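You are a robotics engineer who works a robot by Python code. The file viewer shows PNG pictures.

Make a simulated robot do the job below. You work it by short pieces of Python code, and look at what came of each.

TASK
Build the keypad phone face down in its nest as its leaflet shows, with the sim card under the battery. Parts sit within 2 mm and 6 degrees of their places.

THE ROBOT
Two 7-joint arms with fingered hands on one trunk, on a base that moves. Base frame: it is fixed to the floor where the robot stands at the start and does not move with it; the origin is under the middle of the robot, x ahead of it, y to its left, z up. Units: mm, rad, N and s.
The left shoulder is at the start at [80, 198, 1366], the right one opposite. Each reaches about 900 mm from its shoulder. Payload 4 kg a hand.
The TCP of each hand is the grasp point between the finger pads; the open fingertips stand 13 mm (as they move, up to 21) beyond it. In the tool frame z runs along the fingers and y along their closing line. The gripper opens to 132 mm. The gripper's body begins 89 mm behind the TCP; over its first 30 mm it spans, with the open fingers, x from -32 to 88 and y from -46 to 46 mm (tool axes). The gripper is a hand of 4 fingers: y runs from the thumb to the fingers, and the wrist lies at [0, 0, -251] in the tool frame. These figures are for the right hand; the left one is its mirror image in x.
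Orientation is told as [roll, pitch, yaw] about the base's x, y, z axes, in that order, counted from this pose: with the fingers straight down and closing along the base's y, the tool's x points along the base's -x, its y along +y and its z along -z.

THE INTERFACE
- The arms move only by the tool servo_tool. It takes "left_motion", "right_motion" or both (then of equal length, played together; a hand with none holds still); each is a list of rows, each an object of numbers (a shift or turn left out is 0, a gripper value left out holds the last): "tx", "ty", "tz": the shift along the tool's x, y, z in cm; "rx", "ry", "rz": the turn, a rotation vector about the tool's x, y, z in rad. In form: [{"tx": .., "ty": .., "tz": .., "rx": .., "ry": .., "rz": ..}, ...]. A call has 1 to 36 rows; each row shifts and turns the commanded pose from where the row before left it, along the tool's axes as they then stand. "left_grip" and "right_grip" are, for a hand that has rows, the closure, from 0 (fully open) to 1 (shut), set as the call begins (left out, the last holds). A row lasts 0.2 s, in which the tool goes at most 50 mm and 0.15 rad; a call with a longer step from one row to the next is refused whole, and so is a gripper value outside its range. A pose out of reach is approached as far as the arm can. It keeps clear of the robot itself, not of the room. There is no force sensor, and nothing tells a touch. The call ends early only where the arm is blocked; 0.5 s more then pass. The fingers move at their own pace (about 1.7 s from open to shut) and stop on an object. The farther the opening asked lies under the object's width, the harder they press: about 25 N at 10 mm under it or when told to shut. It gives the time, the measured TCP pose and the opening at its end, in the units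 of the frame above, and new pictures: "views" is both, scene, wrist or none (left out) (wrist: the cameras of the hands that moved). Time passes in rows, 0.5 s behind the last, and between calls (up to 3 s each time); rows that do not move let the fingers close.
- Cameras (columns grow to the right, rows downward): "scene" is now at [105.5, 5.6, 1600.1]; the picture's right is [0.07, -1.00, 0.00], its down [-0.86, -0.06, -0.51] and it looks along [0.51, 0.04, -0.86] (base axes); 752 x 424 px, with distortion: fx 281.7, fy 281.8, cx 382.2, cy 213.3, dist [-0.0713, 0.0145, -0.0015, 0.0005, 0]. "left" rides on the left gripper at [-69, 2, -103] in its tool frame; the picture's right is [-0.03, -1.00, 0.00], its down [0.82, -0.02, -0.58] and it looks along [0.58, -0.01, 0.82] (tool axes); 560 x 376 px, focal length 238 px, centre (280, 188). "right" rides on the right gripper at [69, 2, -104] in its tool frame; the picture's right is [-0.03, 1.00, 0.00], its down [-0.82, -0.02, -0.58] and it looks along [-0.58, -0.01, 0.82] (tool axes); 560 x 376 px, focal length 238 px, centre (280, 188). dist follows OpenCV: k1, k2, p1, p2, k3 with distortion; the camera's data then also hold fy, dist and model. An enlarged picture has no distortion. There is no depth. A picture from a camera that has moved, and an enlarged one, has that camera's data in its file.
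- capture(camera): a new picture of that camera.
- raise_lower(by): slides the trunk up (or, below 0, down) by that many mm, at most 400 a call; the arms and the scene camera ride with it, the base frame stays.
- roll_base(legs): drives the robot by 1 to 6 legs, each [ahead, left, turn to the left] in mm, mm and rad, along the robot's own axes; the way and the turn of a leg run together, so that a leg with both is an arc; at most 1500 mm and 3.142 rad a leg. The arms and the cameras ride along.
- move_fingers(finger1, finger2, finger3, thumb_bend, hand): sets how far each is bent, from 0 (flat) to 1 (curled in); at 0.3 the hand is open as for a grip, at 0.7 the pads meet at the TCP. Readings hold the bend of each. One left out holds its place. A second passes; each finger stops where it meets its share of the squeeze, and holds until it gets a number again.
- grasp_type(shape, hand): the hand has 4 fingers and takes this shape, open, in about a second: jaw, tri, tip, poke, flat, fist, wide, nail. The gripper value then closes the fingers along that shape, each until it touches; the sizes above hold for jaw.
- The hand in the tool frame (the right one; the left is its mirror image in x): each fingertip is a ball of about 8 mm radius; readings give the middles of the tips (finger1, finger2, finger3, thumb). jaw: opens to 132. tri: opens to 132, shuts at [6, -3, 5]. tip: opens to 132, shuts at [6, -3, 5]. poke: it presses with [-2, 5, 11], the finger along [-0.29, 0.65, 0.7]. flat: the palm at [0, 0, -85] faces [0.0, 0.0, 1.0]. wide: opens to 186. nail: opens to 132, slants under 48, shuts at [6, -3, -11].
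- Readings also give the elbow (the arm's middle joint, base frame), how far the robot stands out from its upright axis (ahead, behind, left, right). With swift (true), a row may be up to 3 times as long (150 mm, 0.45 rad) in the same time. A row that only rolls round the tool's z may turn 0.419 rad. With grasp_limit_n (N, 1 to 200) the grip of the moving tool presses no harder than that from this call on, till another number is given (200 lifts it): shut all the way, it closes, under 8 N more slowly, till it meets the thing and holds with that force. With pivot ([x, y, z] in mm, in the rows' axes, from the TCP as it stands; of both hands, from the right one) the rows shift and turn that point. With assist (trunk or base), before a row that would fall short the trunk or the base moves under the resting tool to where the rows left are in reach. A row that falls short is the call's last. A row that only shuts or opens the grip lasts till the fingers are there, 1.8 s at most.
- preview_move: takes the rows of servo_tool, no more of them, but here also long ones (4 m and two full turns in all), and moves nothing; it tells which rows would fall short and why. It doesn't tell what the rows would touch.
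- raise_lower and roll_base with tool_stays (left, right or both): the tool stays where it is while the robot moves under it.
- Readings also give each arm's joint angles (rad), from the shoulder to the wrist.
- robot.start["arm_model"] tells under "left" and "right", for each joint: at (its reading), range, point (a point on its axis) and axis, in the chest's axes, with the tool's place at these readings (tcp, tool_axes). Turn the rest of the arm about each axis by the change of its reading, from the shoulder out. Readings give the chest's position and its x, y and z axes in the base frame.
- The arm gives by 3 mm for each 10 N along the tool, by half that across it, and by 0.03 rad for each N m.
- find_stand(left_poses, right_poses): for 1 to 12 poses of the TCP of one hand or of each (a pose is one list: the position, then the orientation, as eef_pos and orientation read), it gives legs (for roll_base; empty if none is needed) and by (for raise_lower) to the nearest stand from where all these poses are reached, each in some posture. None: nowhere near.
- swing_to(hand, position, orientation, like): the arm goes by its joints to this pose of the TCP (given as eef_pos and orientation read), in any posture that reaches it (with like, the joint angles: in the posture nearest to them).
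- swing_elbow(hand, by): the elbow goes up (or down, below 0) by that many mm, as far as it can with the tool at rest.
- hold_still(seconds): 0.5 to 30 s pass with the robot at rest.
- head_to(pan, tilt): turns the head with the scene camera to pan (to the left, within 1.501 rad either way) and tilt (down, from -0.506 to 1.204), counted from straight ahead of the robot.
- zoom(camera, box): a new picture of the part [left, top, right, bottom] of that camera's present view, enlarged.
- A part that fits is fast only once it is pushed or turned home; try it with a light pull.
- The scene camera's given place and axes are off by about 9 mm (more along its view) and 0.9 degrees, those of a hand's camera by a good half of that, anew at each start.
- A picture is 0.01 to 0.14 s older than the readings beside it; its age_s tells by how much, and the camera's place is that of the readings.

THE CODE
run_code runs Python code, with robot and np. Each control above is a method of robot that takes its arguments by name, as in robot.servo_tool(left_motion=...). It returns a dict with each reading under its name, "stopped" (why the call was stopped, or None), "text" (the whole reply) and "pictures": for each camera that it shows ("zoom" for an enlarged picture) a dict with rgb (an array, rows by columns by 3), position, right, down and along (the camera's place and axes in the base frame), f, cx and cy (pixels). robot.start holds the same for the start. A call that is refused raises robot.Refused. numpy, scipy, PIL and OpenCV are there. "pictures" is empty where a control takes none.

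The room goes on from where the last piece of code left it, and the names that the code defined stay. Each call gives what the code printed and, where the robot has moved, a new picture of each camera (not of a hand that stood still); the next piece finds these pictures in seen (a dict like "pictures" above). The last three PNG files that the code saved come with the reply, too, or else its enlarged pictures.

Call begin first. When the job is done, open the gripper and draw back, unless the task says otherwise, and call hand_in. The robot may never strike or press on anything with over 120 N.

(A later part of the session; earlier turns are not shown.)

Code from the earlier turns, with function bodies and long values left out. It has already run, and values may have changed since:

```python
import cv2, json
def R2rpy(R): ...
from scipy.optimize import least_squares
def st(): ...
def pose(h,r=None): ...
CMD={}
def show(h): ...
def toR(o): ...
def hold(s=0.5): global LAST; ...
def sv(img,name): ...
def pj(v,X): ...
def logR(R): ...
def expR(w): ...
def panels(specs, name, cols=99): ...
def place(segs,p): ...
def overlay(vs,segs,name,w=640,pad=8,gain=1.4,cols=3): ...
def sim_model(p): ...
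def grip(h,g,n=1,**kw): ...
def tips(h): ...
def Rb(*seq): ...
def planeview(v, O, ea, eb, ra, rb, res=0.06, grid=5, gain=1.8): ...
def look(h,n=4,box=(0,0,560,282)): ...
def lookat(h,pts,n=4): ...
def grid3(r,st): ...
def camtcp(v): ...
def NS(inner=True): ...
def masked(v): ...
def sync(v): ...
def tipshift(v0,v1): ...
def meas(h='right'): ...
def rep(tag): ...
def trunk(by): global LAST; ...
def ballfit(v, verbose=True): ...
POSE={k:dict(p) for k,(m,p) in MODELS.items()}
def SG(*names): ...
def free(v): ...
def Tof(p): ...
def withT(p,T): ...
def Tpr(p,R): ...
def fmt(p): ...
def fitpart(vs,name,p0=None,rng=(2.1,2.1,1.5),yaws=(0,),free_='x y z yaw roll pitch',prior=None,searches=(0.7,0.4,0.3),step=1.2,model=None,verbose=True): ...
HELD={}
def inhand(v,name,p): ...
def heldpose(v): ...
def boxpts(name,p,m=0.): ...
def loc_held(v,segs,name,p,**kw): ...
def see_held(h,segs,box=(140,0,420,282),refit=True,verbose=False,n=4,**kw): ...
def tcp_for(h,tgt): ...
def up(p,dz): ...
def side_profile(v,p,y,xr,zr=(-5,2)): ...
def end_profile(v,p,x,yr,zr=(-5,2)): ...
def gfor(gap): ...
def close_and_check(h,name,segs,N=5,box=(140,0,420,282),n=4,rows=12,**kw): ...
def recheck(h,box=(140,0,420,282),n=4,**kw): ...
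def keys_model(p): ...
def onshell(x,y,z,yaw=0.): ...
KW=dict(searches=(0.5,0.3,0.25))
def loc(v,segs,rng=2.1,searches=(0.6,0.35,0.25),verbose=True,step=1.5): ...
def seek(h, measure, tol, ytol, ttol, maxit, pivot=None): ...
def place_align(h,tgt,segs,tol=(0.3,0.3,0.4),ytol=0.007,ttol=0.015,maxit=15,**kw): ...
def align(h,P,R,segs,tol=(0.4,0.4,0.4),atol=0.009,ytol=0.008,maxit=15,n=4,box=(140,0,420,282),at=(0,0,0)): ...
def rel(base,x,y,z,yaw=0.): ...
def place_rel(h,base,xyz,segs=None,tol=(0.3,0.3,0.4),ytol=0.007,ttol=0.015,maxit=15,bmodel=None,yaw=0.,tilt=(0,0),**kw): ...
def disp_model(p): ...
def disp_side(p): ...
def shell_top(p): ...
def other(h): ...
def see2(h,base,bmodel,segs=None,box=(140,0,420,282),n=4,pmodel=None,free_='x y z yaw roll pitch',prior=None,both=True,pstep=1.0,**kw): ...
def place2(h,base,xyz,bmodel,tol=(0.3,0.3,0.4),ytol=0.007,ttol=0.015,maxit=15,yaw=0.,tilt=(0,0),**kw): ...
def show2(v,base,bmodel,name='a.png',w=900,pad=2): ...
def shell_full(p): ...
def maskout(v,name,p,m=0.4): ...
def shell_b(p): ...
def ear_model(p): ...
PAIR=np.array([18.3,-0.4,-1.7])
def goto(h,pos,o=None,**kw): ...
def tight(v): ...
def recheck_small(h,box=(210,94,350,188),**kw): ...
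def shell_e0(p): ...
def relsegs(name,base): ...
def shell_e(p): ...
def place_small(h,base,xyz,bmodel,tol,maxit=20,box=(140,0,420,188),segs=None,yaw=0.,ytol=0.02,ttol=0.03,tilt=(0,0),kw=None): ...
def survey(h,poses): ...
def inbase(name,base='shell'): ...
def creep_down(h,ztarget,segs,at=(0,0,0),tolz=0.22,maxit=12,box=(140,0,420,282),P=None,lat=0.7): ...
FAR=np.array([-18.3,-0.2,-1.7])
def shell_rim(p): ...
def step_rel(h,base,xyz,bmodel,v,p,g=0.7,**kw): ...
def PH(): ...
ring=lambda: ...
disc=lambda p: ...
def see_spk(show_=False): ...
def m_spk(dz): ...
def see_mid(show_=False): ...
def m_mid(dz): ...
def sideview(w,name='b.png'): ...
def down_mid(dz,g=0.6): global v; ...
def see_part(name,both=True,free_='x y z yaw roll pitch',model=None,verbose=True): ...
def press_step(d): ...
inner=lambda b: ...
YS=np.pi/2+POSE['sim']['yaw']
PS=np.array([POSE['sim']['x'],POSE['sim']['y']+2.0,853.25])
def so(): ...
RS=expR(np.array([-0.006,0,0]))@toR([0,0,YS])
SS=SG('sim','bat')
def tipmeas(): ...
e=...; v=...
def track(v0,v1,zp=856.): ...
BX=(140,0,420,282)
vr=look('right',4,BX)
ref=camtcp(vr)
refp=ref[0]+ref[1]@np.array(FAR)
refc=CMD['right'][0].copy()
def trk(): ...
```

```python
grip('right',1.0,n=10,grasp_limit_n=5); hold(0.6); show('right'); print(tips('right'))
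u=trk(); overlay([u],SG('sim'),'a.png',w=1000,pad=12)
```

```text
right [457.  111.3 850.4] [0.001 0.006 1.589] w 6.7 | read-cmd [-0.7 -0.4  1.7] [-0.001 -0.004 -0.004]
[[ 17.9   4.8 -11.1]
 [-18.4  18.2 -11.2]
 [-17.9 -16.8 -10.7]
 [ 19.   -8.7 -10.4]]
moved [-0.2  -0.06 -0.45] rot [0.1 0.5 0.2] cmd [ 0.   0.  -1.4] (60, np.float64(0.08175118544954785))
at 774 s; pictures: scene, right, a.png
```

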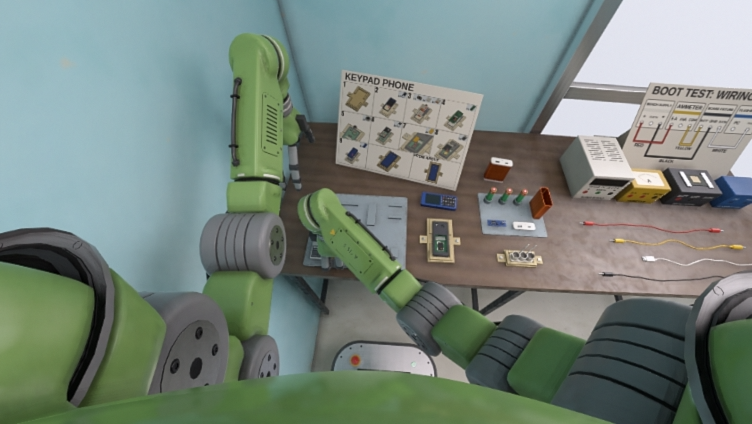

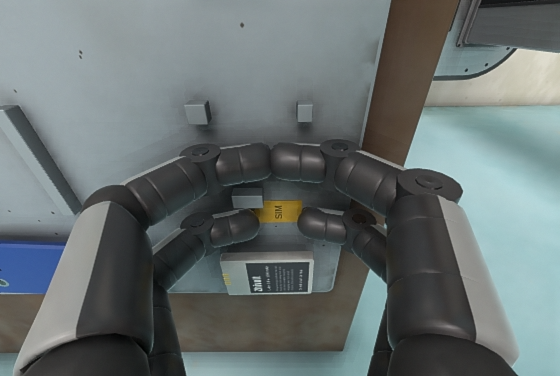

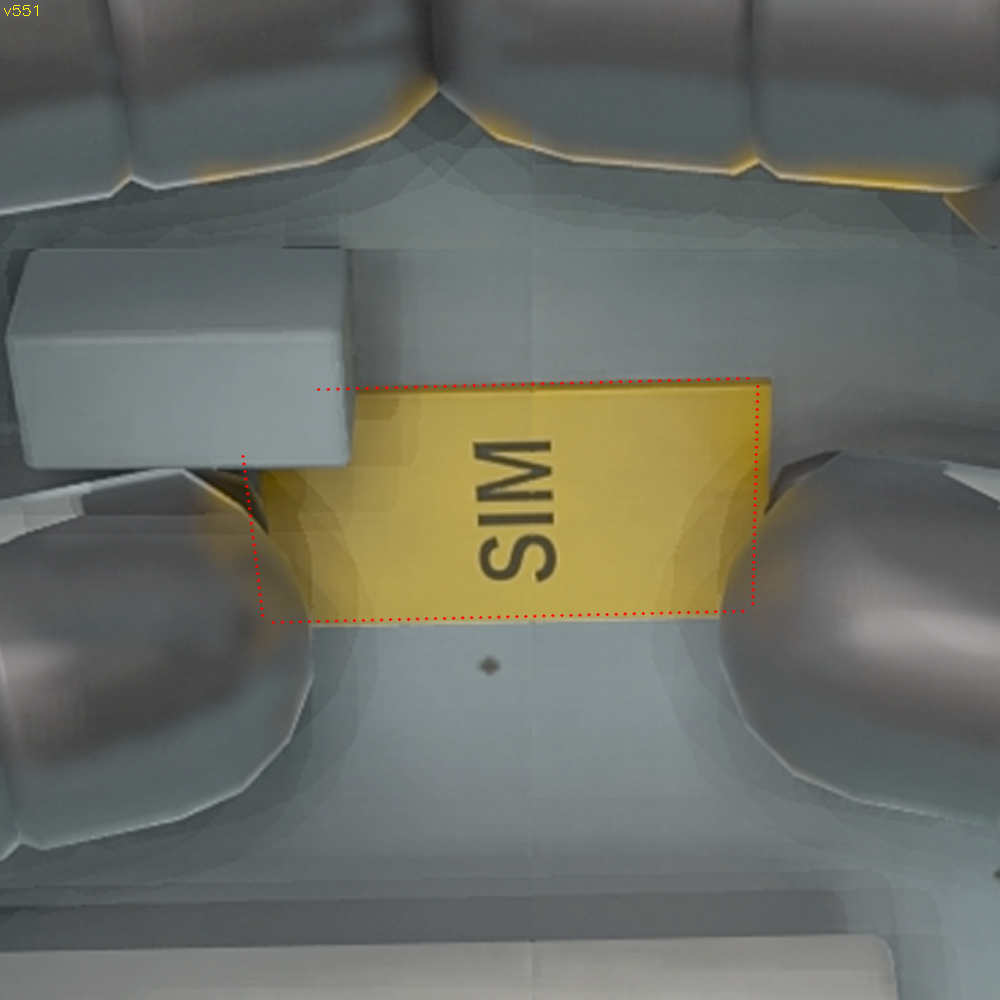

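```python
POSE['sim']['x']-=0.62
pS=fitpart([tight(u)],'sim',rng=(0.6,0.6,0),free_='x y yaw',step=0.6,searches=(0.4,0.25)); inhand(u,'sim',pS)
goto('right',CMD['right'][0]+[0,0.8,3.5],step=1.0,quiet=True,settle=1)
goto('right',CMD['right'][0]+[0,1.2,4],step=2,quiet=True,settle=3)
u2=look('right',4,(210,188,350,282)); u3=look('right',4,BX); show('right')
overlay([u3],place(sim_model(pS),heldpose(u3)),'a.png',w=1000,pad=10)
```

```text
{'x': 456.67, 'y': 128.33, 'yaw': 0.0158} n 74 med 0.041 inl 0.99
  in hand [-16.68   0.16  -3.98] [    4.     -6.2 -1572.6]
right [457.8 112.1 857.4] [-0.001  0.008  1.588] w 6.6 | read-cmd [ 0.1 -1.6  1.2] [-0.003 -0.007 -0.005]
at 777 s; pictures: scene, right, a.png
```

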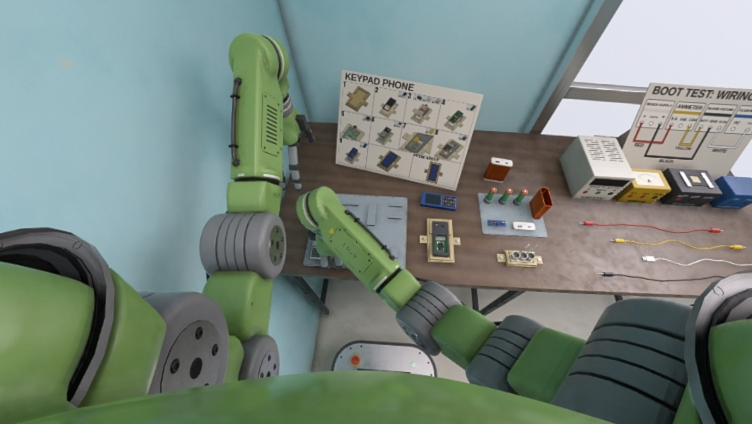

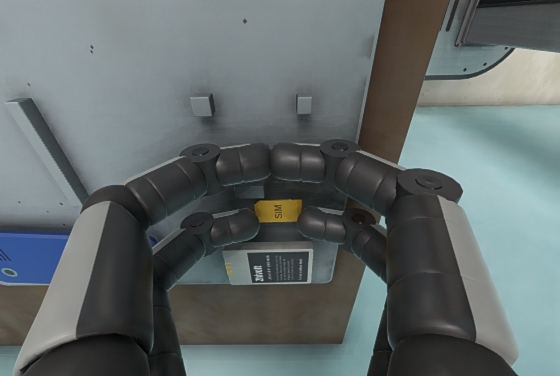

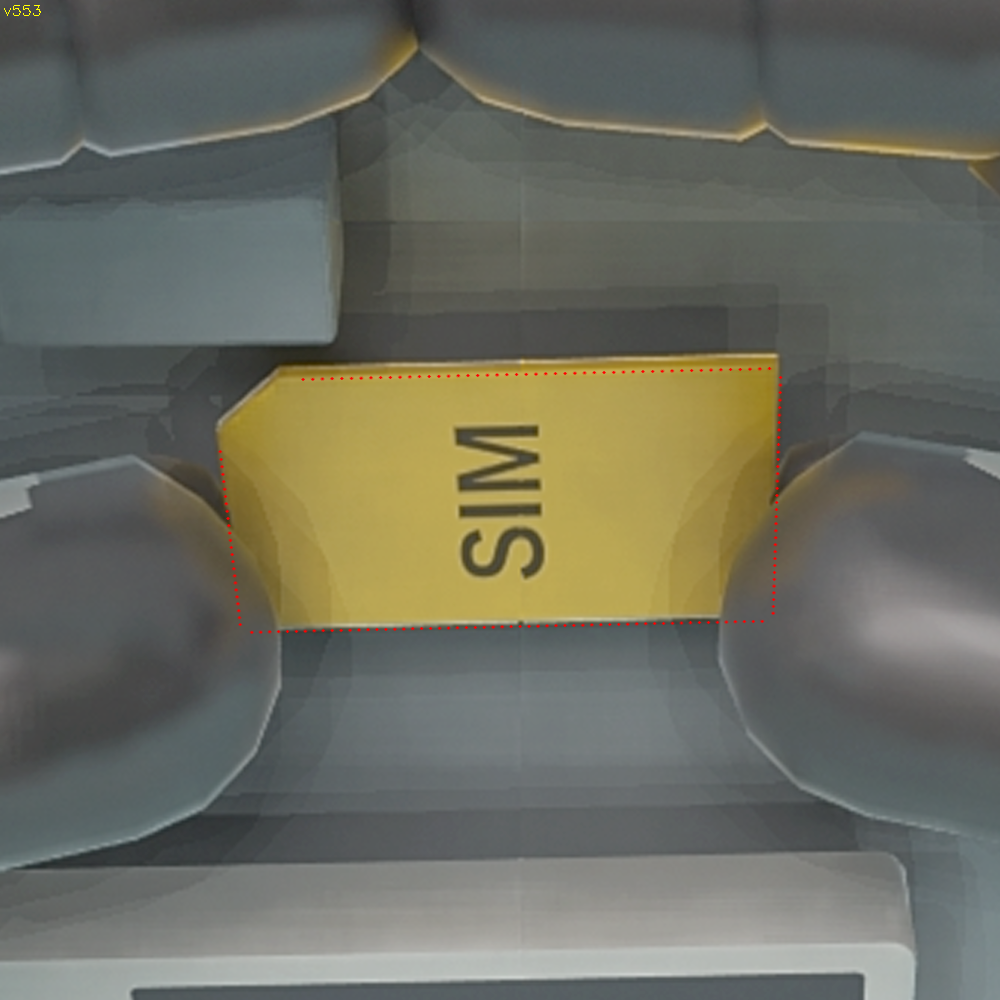

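```python
free(vr)
def sim_r(p):  # outline as the right camera sees it from the -y side
    L,W,c=12.5,7.5,3.0
    return [[(-L+.5,W,0),(L-.5,W,0)],[(-L+.5,-W,-.8),(L-c-.5,-W,-.8)],[(-L,-W+.5,0),(-L,W-.5,0)],[(L,-W+c+.5,0),(L,W-.5,0)],[(L-c+.4,-W+.4,-.8),(L-.4,-W+c-.4,-.8)]]
def chk_sim(verbose=True):
    u=tight(look('right',4,(210,141,350,235+0))); 
    p=fitpart([u],'sim',heldpose(u),rng=(0.3,0.6,0),model=sim_r,step=0.5,searches=(0.5,0.3,0.2),prior={'z':0.1,'pitch':0.01,'roll':0.3},verbose=verbose); inhand(u,'sim',p); free(u); return u,p
u,p=chk_sim()
goto('right',CMD['right'][0]+[0,0,14],step=4,quiet=True,settle=2); u,p=chk_sim()
goto('right',CMD['right'][0]+[5,-20,20],step=5,quiet=True,settle=1)
goto('right',[499,-60,895],[0,0,np.pi/2],step=7,astep=0.01,quiet=True,settle=2); u,p=chk_sim()
overlay([u],place(sim_r(p),p),'a.png',w=900,pad=3)
```

```text
{'x': 456.9, 'y': 128.1, 'z': 861.14, 'yaw': 0.0216, 'roll': -0.0031, 'pitch': -0.0022} n 101 med 0.008 inl 1.0
  in hand [-16.49   0.06  -3.98] [    2.2    -4.6 -1566.6]
{'x': 457.04, 'y': 127.62, 'z': 874.89, 'yaw': 0.0238, 'roll': 0.0019, 'pitch': -0.0017} n 101 med 0.01 inl 1.0
  in hand [-16.52   0.03  -3.98] [    4.5    -6.8 -1565.7]
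{'x': 499.06, 'y': -45.52, 'z': 898.37, 'yaw': 0.0048, 'roll': -0.0089, 'pitch': -0.001} n 101 med 0.007 inl 0.99
  in hand [-17.79   0.1   -2.47] [   -5.5     3.  -1567.3]
at 787 s; pictures: scene, right, a.png
```

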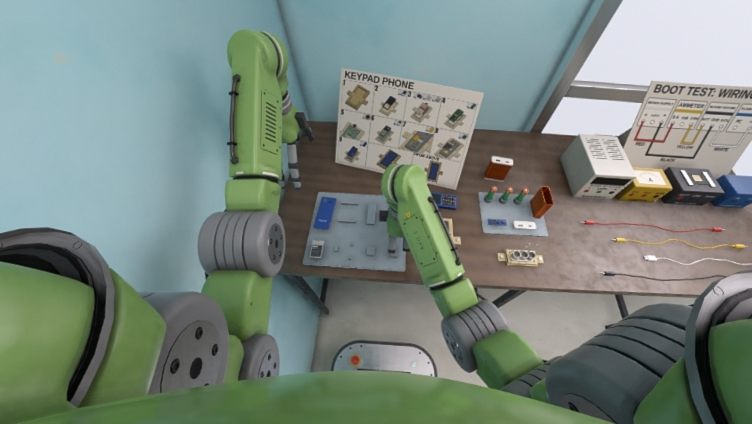

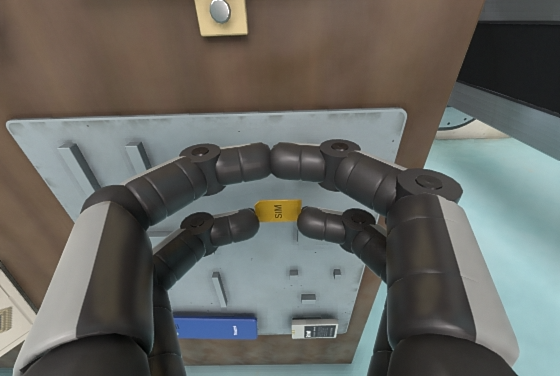

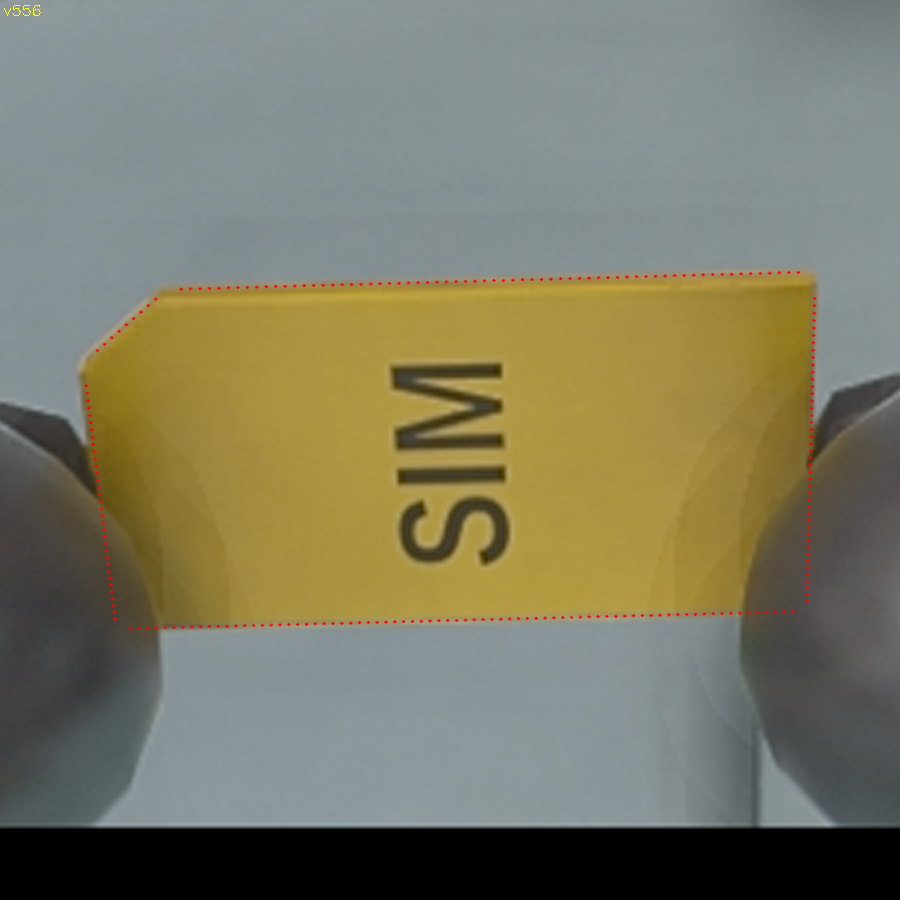

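```python
T=HELD['right'][1].copy(); T[:3,3]=[-16.85,0.06,-3.6]; HELD['right']=('sim',T)
HOLD=rel('board',-24.0,0,1.0); print(fmt(HOLD))
tg=dict(HOLD,z=872.6+10); Pt,Rt=tcp_for('right',tg); print(Pt,R2rpy(Rt))
goto('right',[Pt[0],Pt[1],895],Rt,step=7,quiet=True); goto('right',Pt,Rt,step=4,quiet=True,settle=2)
goto('left',[580,150,1000],Rb(('z',1.57)),quiet=True); so()
goto('left',[545,60,945],Rb(('z',1.57),('x',-0.2)),quiet=True); so()
goto('left',[510,-70,905],Rb(('z',1.57),('x',-0.45)),quiet=True); hold(); so()
def PH2(): return np.concatenate([SG('nesto','mid'),place(inner(POSE['board']),POSE['board'])])
v=look('right',4,(140,0,420,282)); loc_held(v,PH2(),'sim',heldpose(v),rng=3.0)
w=lookat('left',SG('nesto'),6); loc_held(w,SG('nesto','mid'),'sim',heldpose(v),rng=4.2)
overlay([v,w],np.concatenate([SG('mid'),place(inner(POSE['board']),POSE['board']),place(sim_r(0),heldpose(v))]),'a.png',w=900,pad=0); free(v); free(w)
```

```text
xyz 499.29 -183.62 864.10 rpy 0.0000 0.0000 0.0026
[ 499.33  -200.452  878.909] [ 0.002 -0.005  1.57 ]
elbows [277.7, 150.1, 1170.8] [194.2, -236.2, 1070.4] out [597.0, 275.0, 285.0, 275.0] chest [66.9, -44.5, 1371.2]
elbows [243.4, 141.4, 1121.0] [194.2, -236.2, 1070.4] out [562.0, 275.0, 275.0, 275.0] chest [66.7, -44.8, 1371.2]
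elbows [219.6, 127.4, 1083.1] [195.6, -236.6, 1067.1] out [526.0, 275.0, 283.0, 275.0] chest [67.9, -44.9, 1365.8]
right 557 TCP [ 496.95 -203.35  880.23] [0.0011, 0.0034, 1.5716] vs cmd [-2.38 -2.89  1.33] n 205 med 0.022 inl 0.88 drot [ 0.7 -0.   0.5]
left 558 TCP [508.75 -70.43 904.63] [-0.0003, 0.4509, 1.5717] vs cmd [-1.25 -0.43 -0.37] n 665 med 0.067 inl 0.62 drot [ 0.2 -0.3 -0.7]
at 805 s; pictures: scene, right, left, a.png
```

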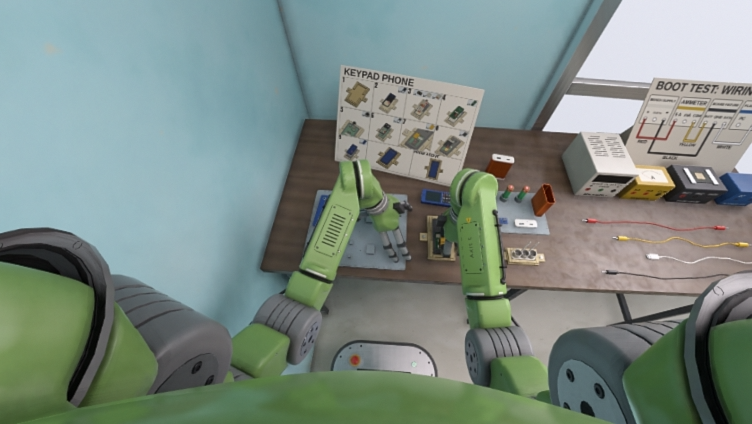

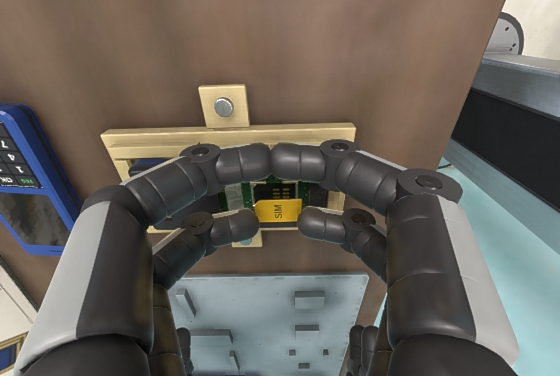

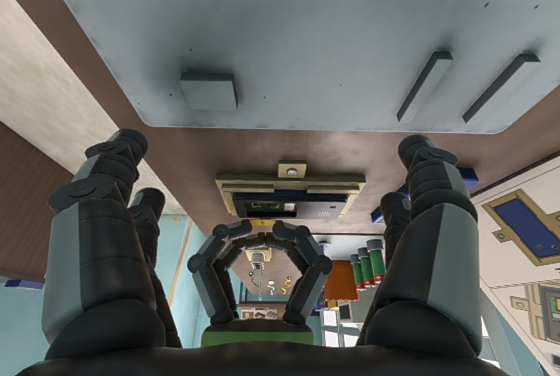

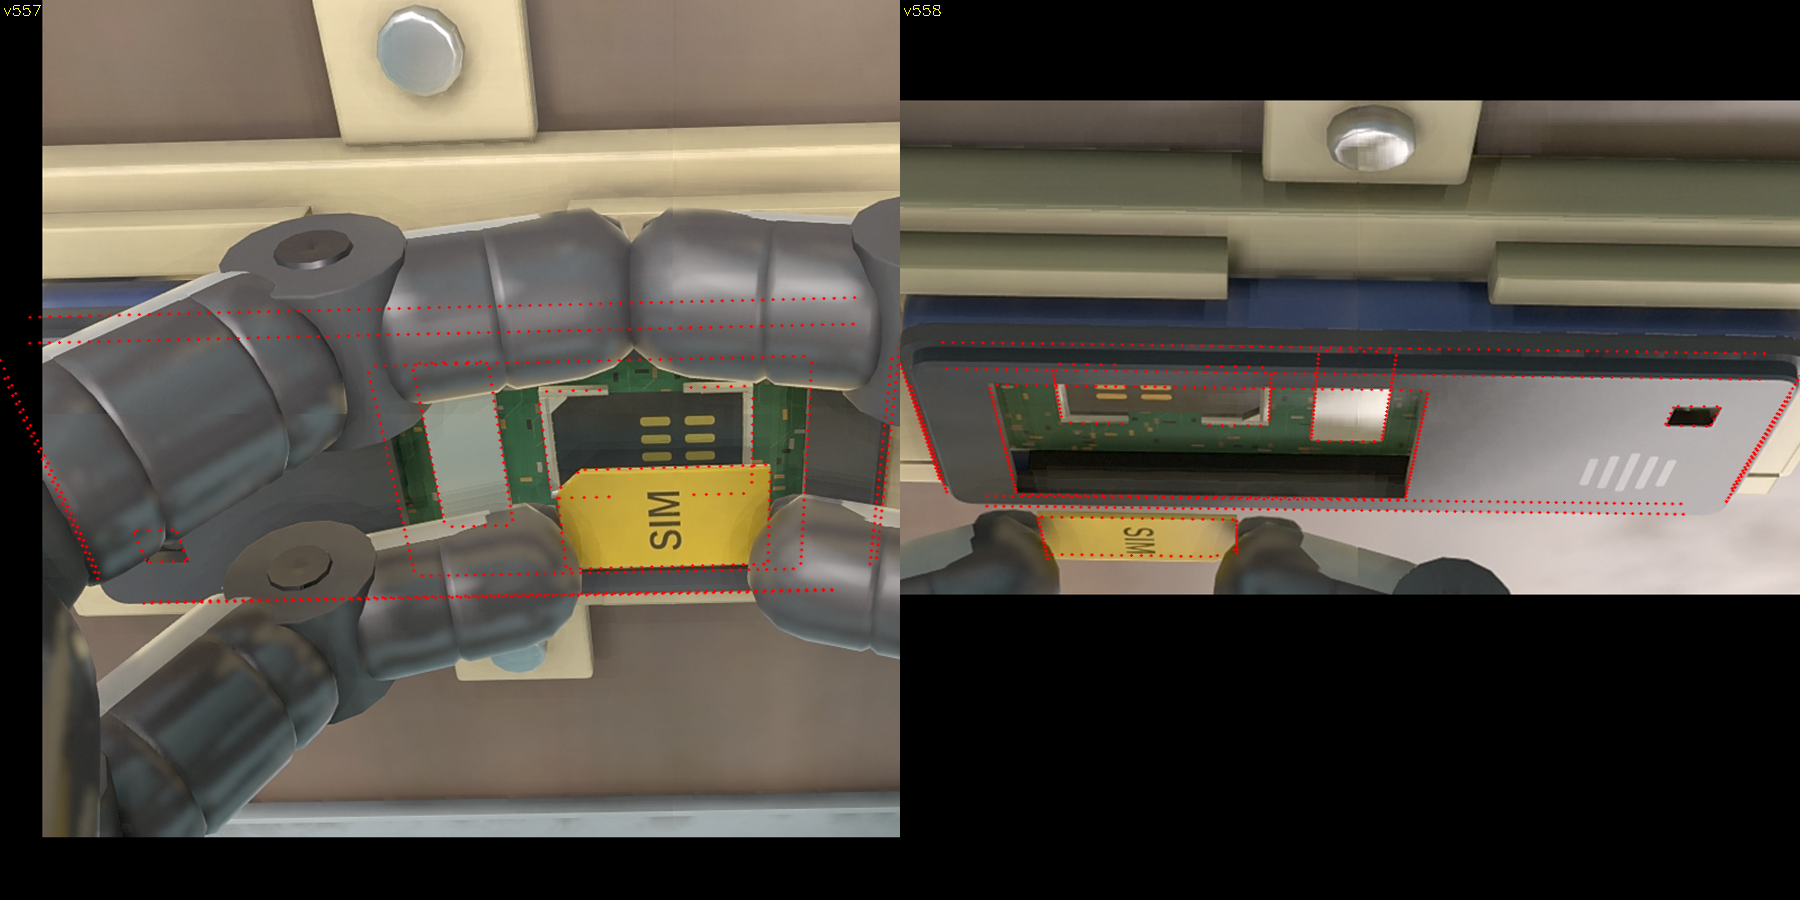

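```python
def sim_l(p):
    L,W,c=12.5,7.5,3.0
    return [[(-L+.5,W,-.8),(L-.5,W,-.8)],[(-L+.5,-W,0),(L-c-.5,-W,0)],[(-L,-W+.5,0),(-L,W-.5,0)],[(L,-W+c+.5,0),(L,W-.5,0)],[(L-c+.4,-W+.4,0),(L-.4,-W+c-.4,0)]]
def meet(rays):
    A=0;b=0
    for u,p in rays:
        d=np.array([p['x'],p['y'],p['z']])-u['t']; d/=np.linalg.norm(d); M=np.eye(3)-np.outer(d,d); A=A+M; b=b+M@u['t']
    return np.linalg.solve(A,b)
def see_sim(show_=False):
    v=look('right',4,(140,0,420,282)); loc_held(v,PH2(),'sim',heldpose(v),rng=3.0,verbose=show_); p=heldpose(v)
    w=lookat('left',SG('nesto'),6); loc_held(w,SG('nesto','mid'),'sim',p,rng=3.0,verbose=show_)
    tight(v); tight(w)
    p1=fitpart([v],'sim',p,rng=(0.3,0.6,0),model=sim_r,step=0.5,searches=(0.5,0.3,0.2),free_='x y yaw',verbose=show_)
    p2=fitpart([w],'sim',p1,rng=(0.6,1.8,0),model=sim_l,step=0.5,searches=(0.6,0.4,0.3),free_='x y',verbose=show_)
    X=meet([(v,p1),(w,p2)]); p3=dict(p1,x=X[0],y=X[1],z=X[2]); v['w']=w; v['part']=p3; free(v); free(w)
    T=np.linalg.inv(Tpr(*camtcp(v)))@Tof(p3)
    print('     R',np.round([p1[k]-HOLD[k] for k in 'xyz'],2),'L',np.round([p2[k]-HOLD[k] for k in 'xyz'],2),'both',np.round([p3[k]-HOLD[k] for k in 'xyz'],2),'yaw %.4f'%p3['yaw'],'inhand',T[:3,3].round(2),'inl',round(v['inl'],2),round(w['inl'],2))
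    return v,p3
goto('right',CMD['right'][0]+[2.3,2.8,-7.5],step=2.5,quiet=True,settle=3)
v,p=see_sim(True)
def show_sim(v):
    p=v['part']; hs=place(inner(POSE['board'])[4:],POSE['board'])
    overlay([v],np.concatenate([hs,place(sim_r(0),p)]),'a.png',w=800,pad=6)
    o=planeview(v['w'],[HOLD['x'],HOLD['y'],871.3],np.array([1.,0,0]),np.array([0,0,-1.]),(-45,45),(-22,14),res=0.06,grid=5,gain=1.8); sv(o,'b.png')
    overlay([v['w']],np.concatenate([place(sim_l(0),p)]),'c.png',w=800,pad=6)
show_sim(v)
```

```text
right 559 TCP [ 499.81 -200.43  873.21] [0.0007, 0.004, 1.5717] vs cmd [-1.82 -2.77  1.81] n 219 med 0.02 inl 0.82 drot [1.  0.1 0.5]
left 560 TCP [508.74 -70.45 904.57] [-0.0006, 0.4513, 1.5716] vs cmd [-1.26 -0.45 -0.43] n 594 med 0.051 inl 0.63 drot [-0.1 -0.1 -0.5]
{'x': 499.73, 'y': -183.69, 'yaw': 0.0084} n 98 med 0.049 inl 0.61
{'x': 498.74, 'y': -183.21} n 85 med 0.029 inl 0.95
     R [ 0.44 -0.07 12.65] L [-0.55  0.41 12.65] both [-0.06  0.07 12.51] yaw 0.0084 inhand [-16.87   0.57  -3.47] inl 0.82 0.63
at 810 s; pictures: scene, right, a.png, b.png, c.png
```

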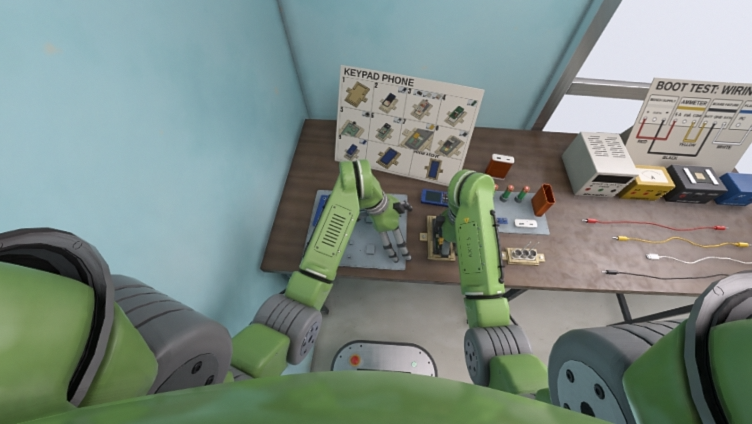

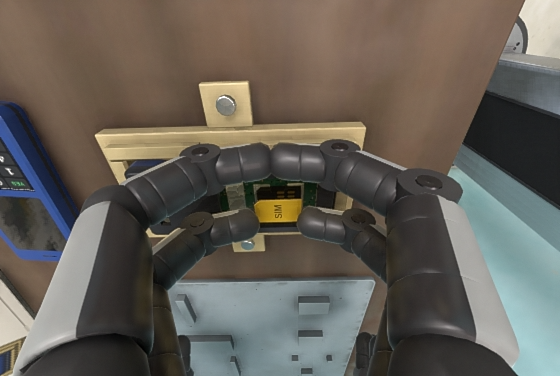

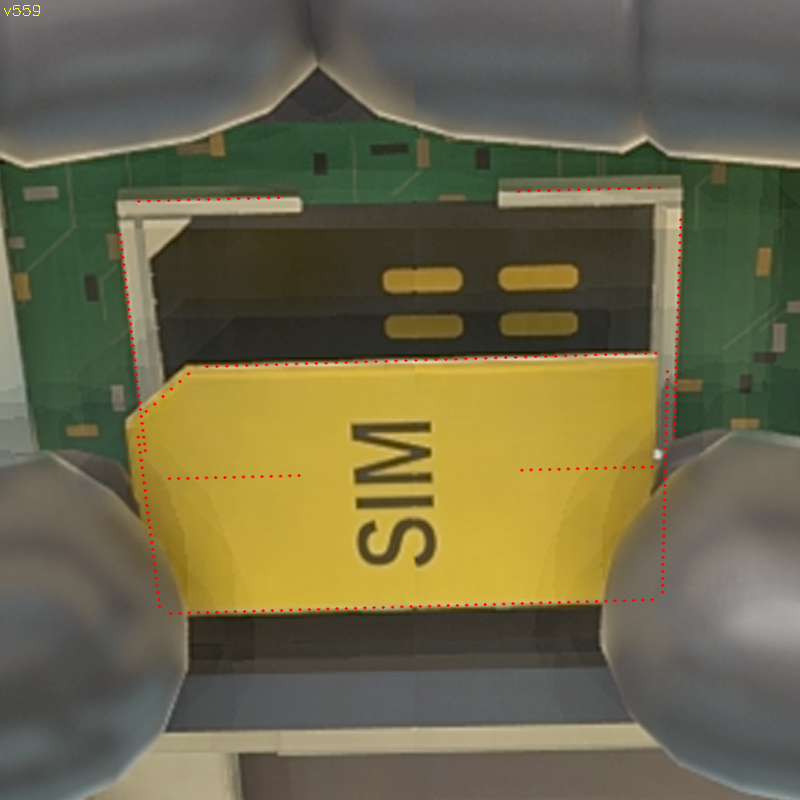

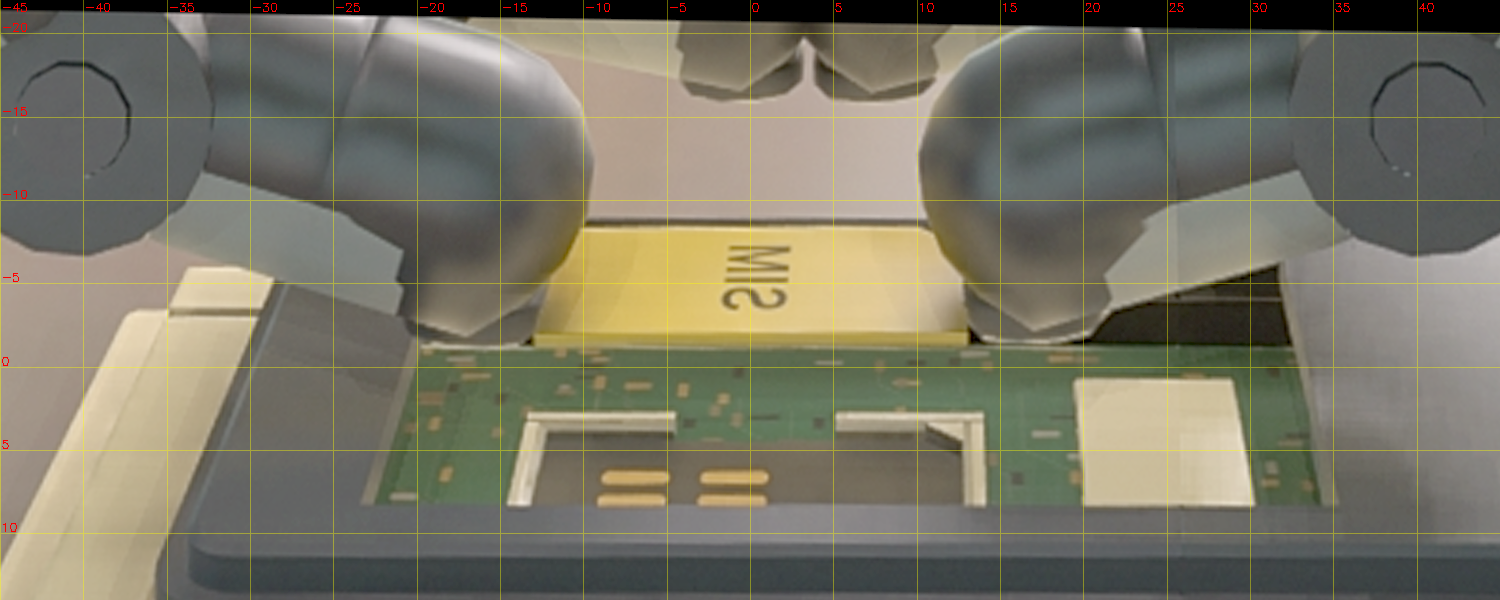

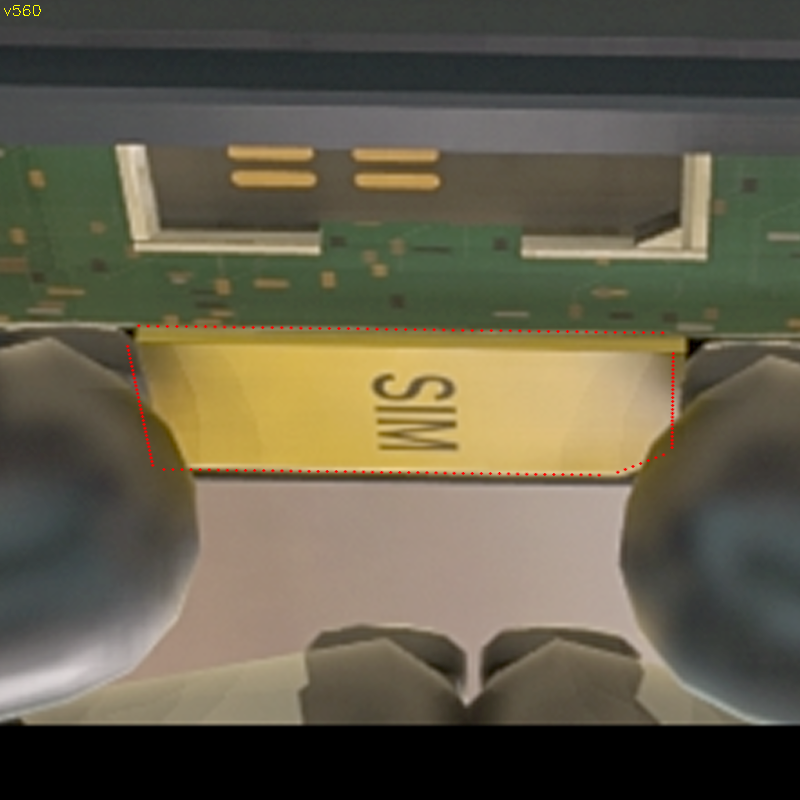

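```python
T=HELD['right'][1].copy(); T[:3,3]=[-16.87,0.06,-3.47]; HELD['right']=('sim',T)
def see_sim(show_=False):
    v=look('right',4,(140,0,420,282)); loc_held(v,PH2(),'sim',heldpose(v),rng=3.0,verbose=show_); p=heldpose(v)
    w=lookat('left',SG('nesto'),6); loc_held(w,SG('nesto','mid'),'sim',p,rng=3.0,verbose=show_)
    tight(v); tight(w)
    p1=fitpart([v],'sim',p,rng=(0.3,0.3,0),model=sim_r,step=0.5,searches=(0.4,0.3,0.2),free_='x y yaw',verbose=show_)
    p2=fitpart([w],'sim',p1,rng=(0,1.2,0),model=lambda q:sim_l(q)[:2],step=0.5,searches=(0.5,0.4,0.3),free_='y',verbose=show_)
    X=meet([(v,p1),(w,p2)]); p3=dict(p1,x=X[0],y=X[1],z=X[2]); v['w']=w; v['part']=p3; free(v); free(w)
    T=np.linalg.inv(Tpr(*camtcp(v)))@Tof(p3)
    print('     R',np.round([p1[k]-HOLD[k] for k in 'xyz'],2),'both',np.round([p3[k]-HOLD[k] for k in 'xyz'],2),'yaw %.4f'%p3['yaw'],'inhand',T[:3,3].round(2),'inl',round(v['inl'],2),round(w['inl'],2))
    return v,p3
grip('right',1.0,n=4,grasp_limit_n=2.5); hold(0.6); print(tips('right'))
def m_sim(dz):
    def m():
        v,p=see_sim(); tgt=dict(HOLD,z=HOLD['z']+dz)
        return v,Tof(tgt)[:3,3]-Tof(p)[:3,3],logR(Tof(tgt)[:3,:3]@Tof(p)[:3,:3].T),Tof(p)[:3,3]
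    return m
v=seek('right',m_sim(9.6),(0.25,0.25,0.5),0.008,0.02,10); show_sim(v)
```

```text
[[ 17.5   6.3  -9.8]
 [-18.    7.3 -10.5]
 [-18.6  -7.7 -10.9]
 [ 19.4  -6.5  -9.7]]
     R [ 0.65  0.53 12.68] both [ 0.65  0.46 12.76] yaw 0.0222 inhand [-17.33  -0.23  -3.55] inl 0.84 0.64
  0 err [-0.65 -0.46 -3.16] [  8.7   0.9 -19.6] inl 0.84
     R [ 0.36 -0.15  8.89] both [ 0.37 -0.27  9.03] yaw 0.0031 inhand [-16.45   0.05  -3.62] inl 0.92 0.65
  1 err [-0.37  0.27  0.57] [-7.7 -4.5 -0.5] inl 0.92
     R [0.26 1.03 9.26] both [0.27 0.88 9.43] yaw -0.0066 inhand [-17.02   0.04  -3.64] inl 0.93 0.65
  2 err [-0.27 -0.88  0.17] [-0.6  5.6  9.2] inl 0.93
     R [0.26 0.19 8.52] both [ 0.27 -0.15  8.91] yaw -0.0080 inhand [-16.16  -0.03  -3.86] inl 0.92 0.65
  3 err [-0.27  0.15  0.69] [-0.5  5.5 10.7] inl 0.92
     R [0.29 0.98 9.37] both [0.3  0.91 9.44] yaw -0.0053 inhand [-16.61  -0.39  -3.54] inl 0.92 0.65
  4 err [-0.3  -0.91  0.16] [-1.9  5.5  7.9] inl 0.92
     R [-1.    0.68  9.74] both [-1.01  0.92  9.47] yaw -0.0059 inhand [-16.98  -0.15  -3.2 ] inl 0.92 0.64
  5 err [ 1.01 -0.92  0.13] [-1.5  5.7  8.5] inl 0.92
     R [-0.61  0.38  9.5 ] both [-0.62  0.63  9.22] yaw -0.0521 inhand [-17.35  -0.48  -3.19] inl 0.91 0.65
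  6 err [ 0.62 -0.63  0.38] [-1.3 -6.6 54.7] inl 0.91
     R [-0.68 -0.55  9.88] both [-0.72 -0.07  9.34] yaw 0.0393 inhand [-17.48  -0.68  -2.93] inl 0.87 0.66
  7 err [0.72 0.07 0.26] [  3.5  -1.5 -36.7] inl 0.87
     R [-0.92  0.2   8.99] both [-0.91  0.02  9.2 ] yaw 0.0263 inhand [-16.87   0.37  -3.68] inl 0.9 0.64
  8 err [ 0.91 -0.02  0.4 ] [  1.9   4.1 -23.7] inl 0.90
     R [ 0.49 -0.76  9.71] both [ 0.47 -0.19  9.06] yaw -0.0061 inhand [-17.1    0.19  -2.81] inl 0.95 0.65
  9 err [-0.47  0.19  0.54] [1.6 2.5 8.7] inl 0.95
  not converged
at 823 s; pictures: scene, right, a.png, b.png, c.png
```

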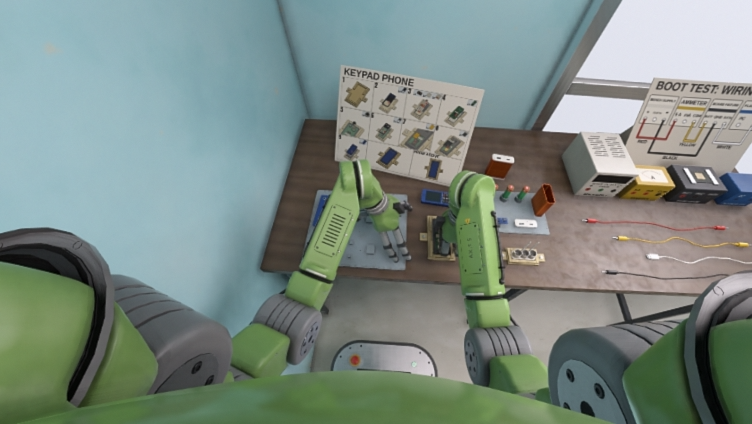

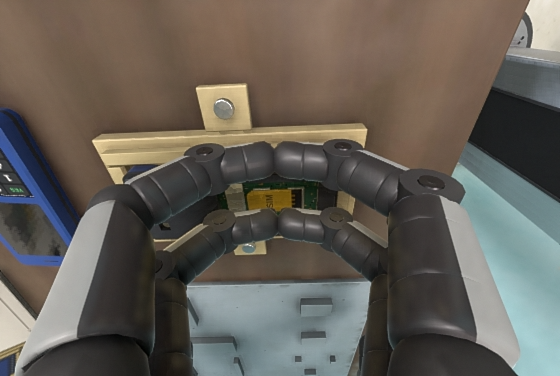

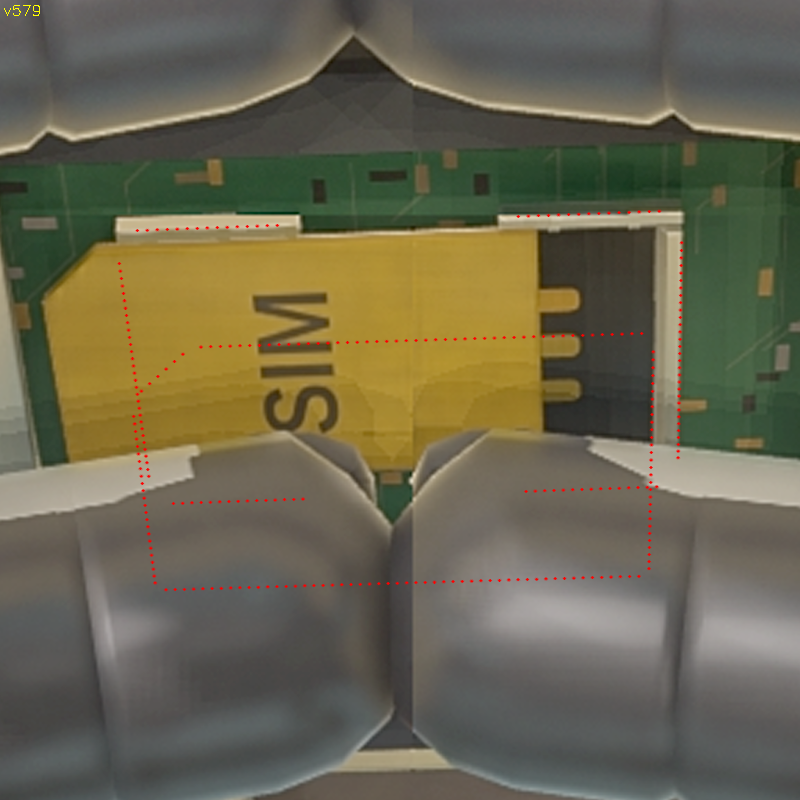

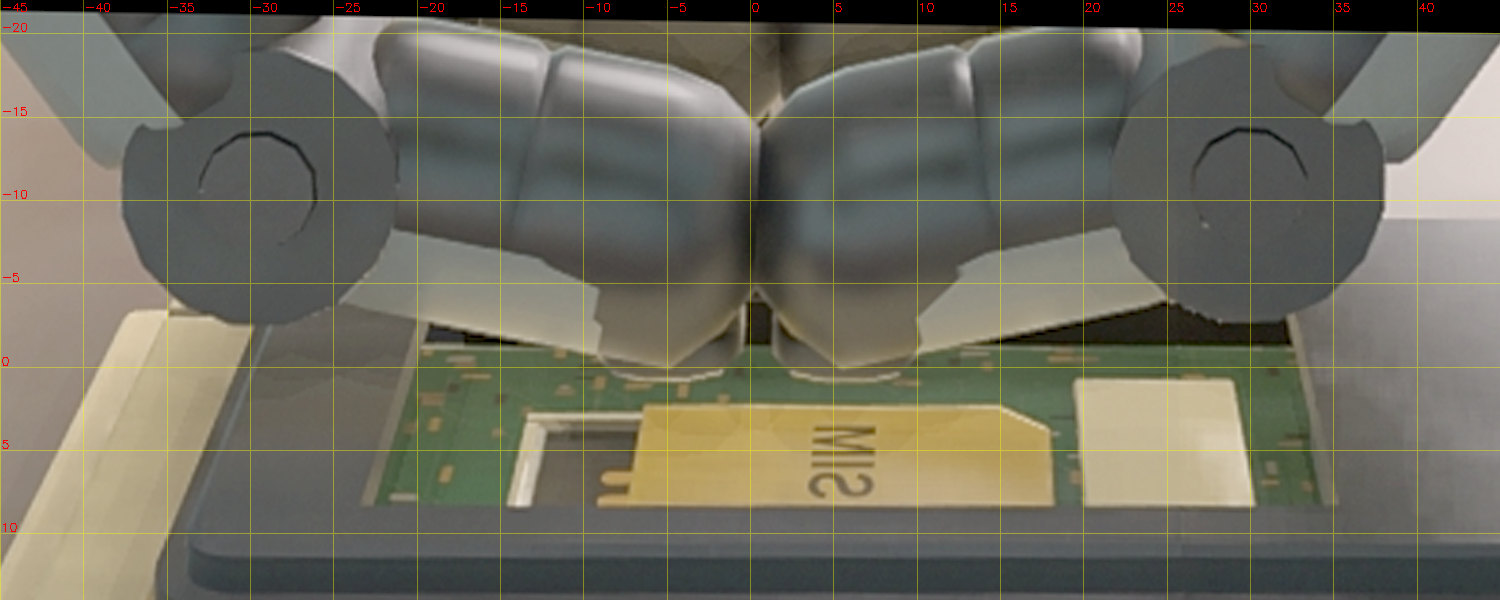

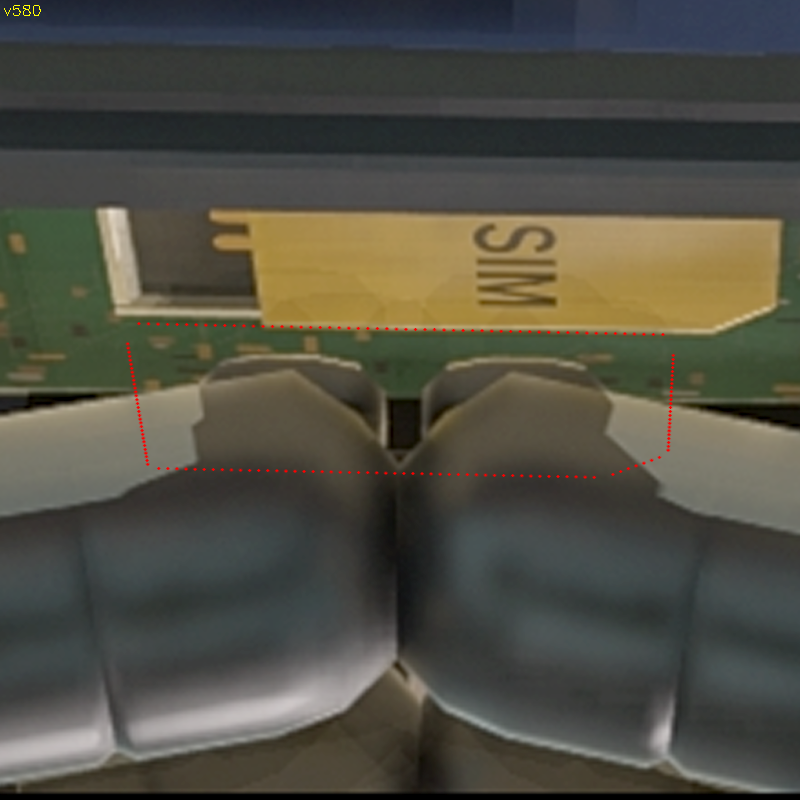

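```python
HELD.pop('right',None)
goto('right',CMD['right'][0]+[0,0,20],[0,0,np.pi/2],step=4,quiet=True)
grip('right',gfor(55),n=8,grasp_limit_n=10)
goto('right',[503,-170,895],[0,0,np.pi/2],step=6,quiet=True,settle=3)
POSE['sim'].update(x=504.8,y=-183.3,z=865.3,yaw=0.0,roll=0,pitch=0)
def see_card(show_=True,free_='x y z yaw roll pitch',rng=(1.5,1.2,0.6),box=(140,0,420,282)):
    v=look('right',4,box); loc_held(v,PH2(),'sim',POSE['sim'],rng=3.0,verbose=show_)
    w=lookat('left',SG('nesto'),6); loc_held(w,SG('nesto','mid'),'sim',POSE['sim'],rng=3.0,verbose=show_)
    v['w']=w; return v,w
v,w=see_card()
p=fitpart([v],'sim',rng=(1.5,1.2,0),model=sim_r,step=0.5,searches=(0.4,0.3,0.2),free_='x y yaw'); print(np.round([p[k]-HOLD[k] for k in 'xyz'],2))
panels([dict(v=v,c=(HOLD['x']+3,HOLD['y']),z=865.3,size=(50,40),res=0.05,grid=5,gain=1.2),dict(v=w,c=(HOLD['x']+3,HOLD['y']),z=865.3,size=(50,40),res=0.05,grid=5,gain=1.2)],'a.png')
q=fitpart([v,w],'mid',rng=(0.6,0.6,0),free_='x y yaw',**KW); print(fmt(POSE['mid']))
```

```text
right 581 TCP [ 500.5  -171.11  897.48] [0.0001, 0.0051, 1.5714] vs cmd [-2.5  -1.11  2.48] n 675 med 0.03 inl 0.92 drot [-0.8  0.8  0.8]
left 582 TCP [508.67 -70.74 904.44] [0.0019, 0.4526, 1.5739] vs cmd [-1.33 -0.74 -0.56] n 706 med 0.047 inl 0.61 drot [-1.4 -0.2 -3.1]
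{'x': 504.87, 'y': -184.46, 'yaw': -0.0015} n 146 med 0.064 inl 0.77
[ 5.58 -0.84  1.2 ]
{'x': 523.32, 'y': -184.04, 'yaw': -0.0} n 936 med 0.021 inl 0.86
xyz 523.31 -184.05 871.32 rpy -0.0012 0.0043 -0.0002
at 828 s; pictures: scene, right, a.png
```

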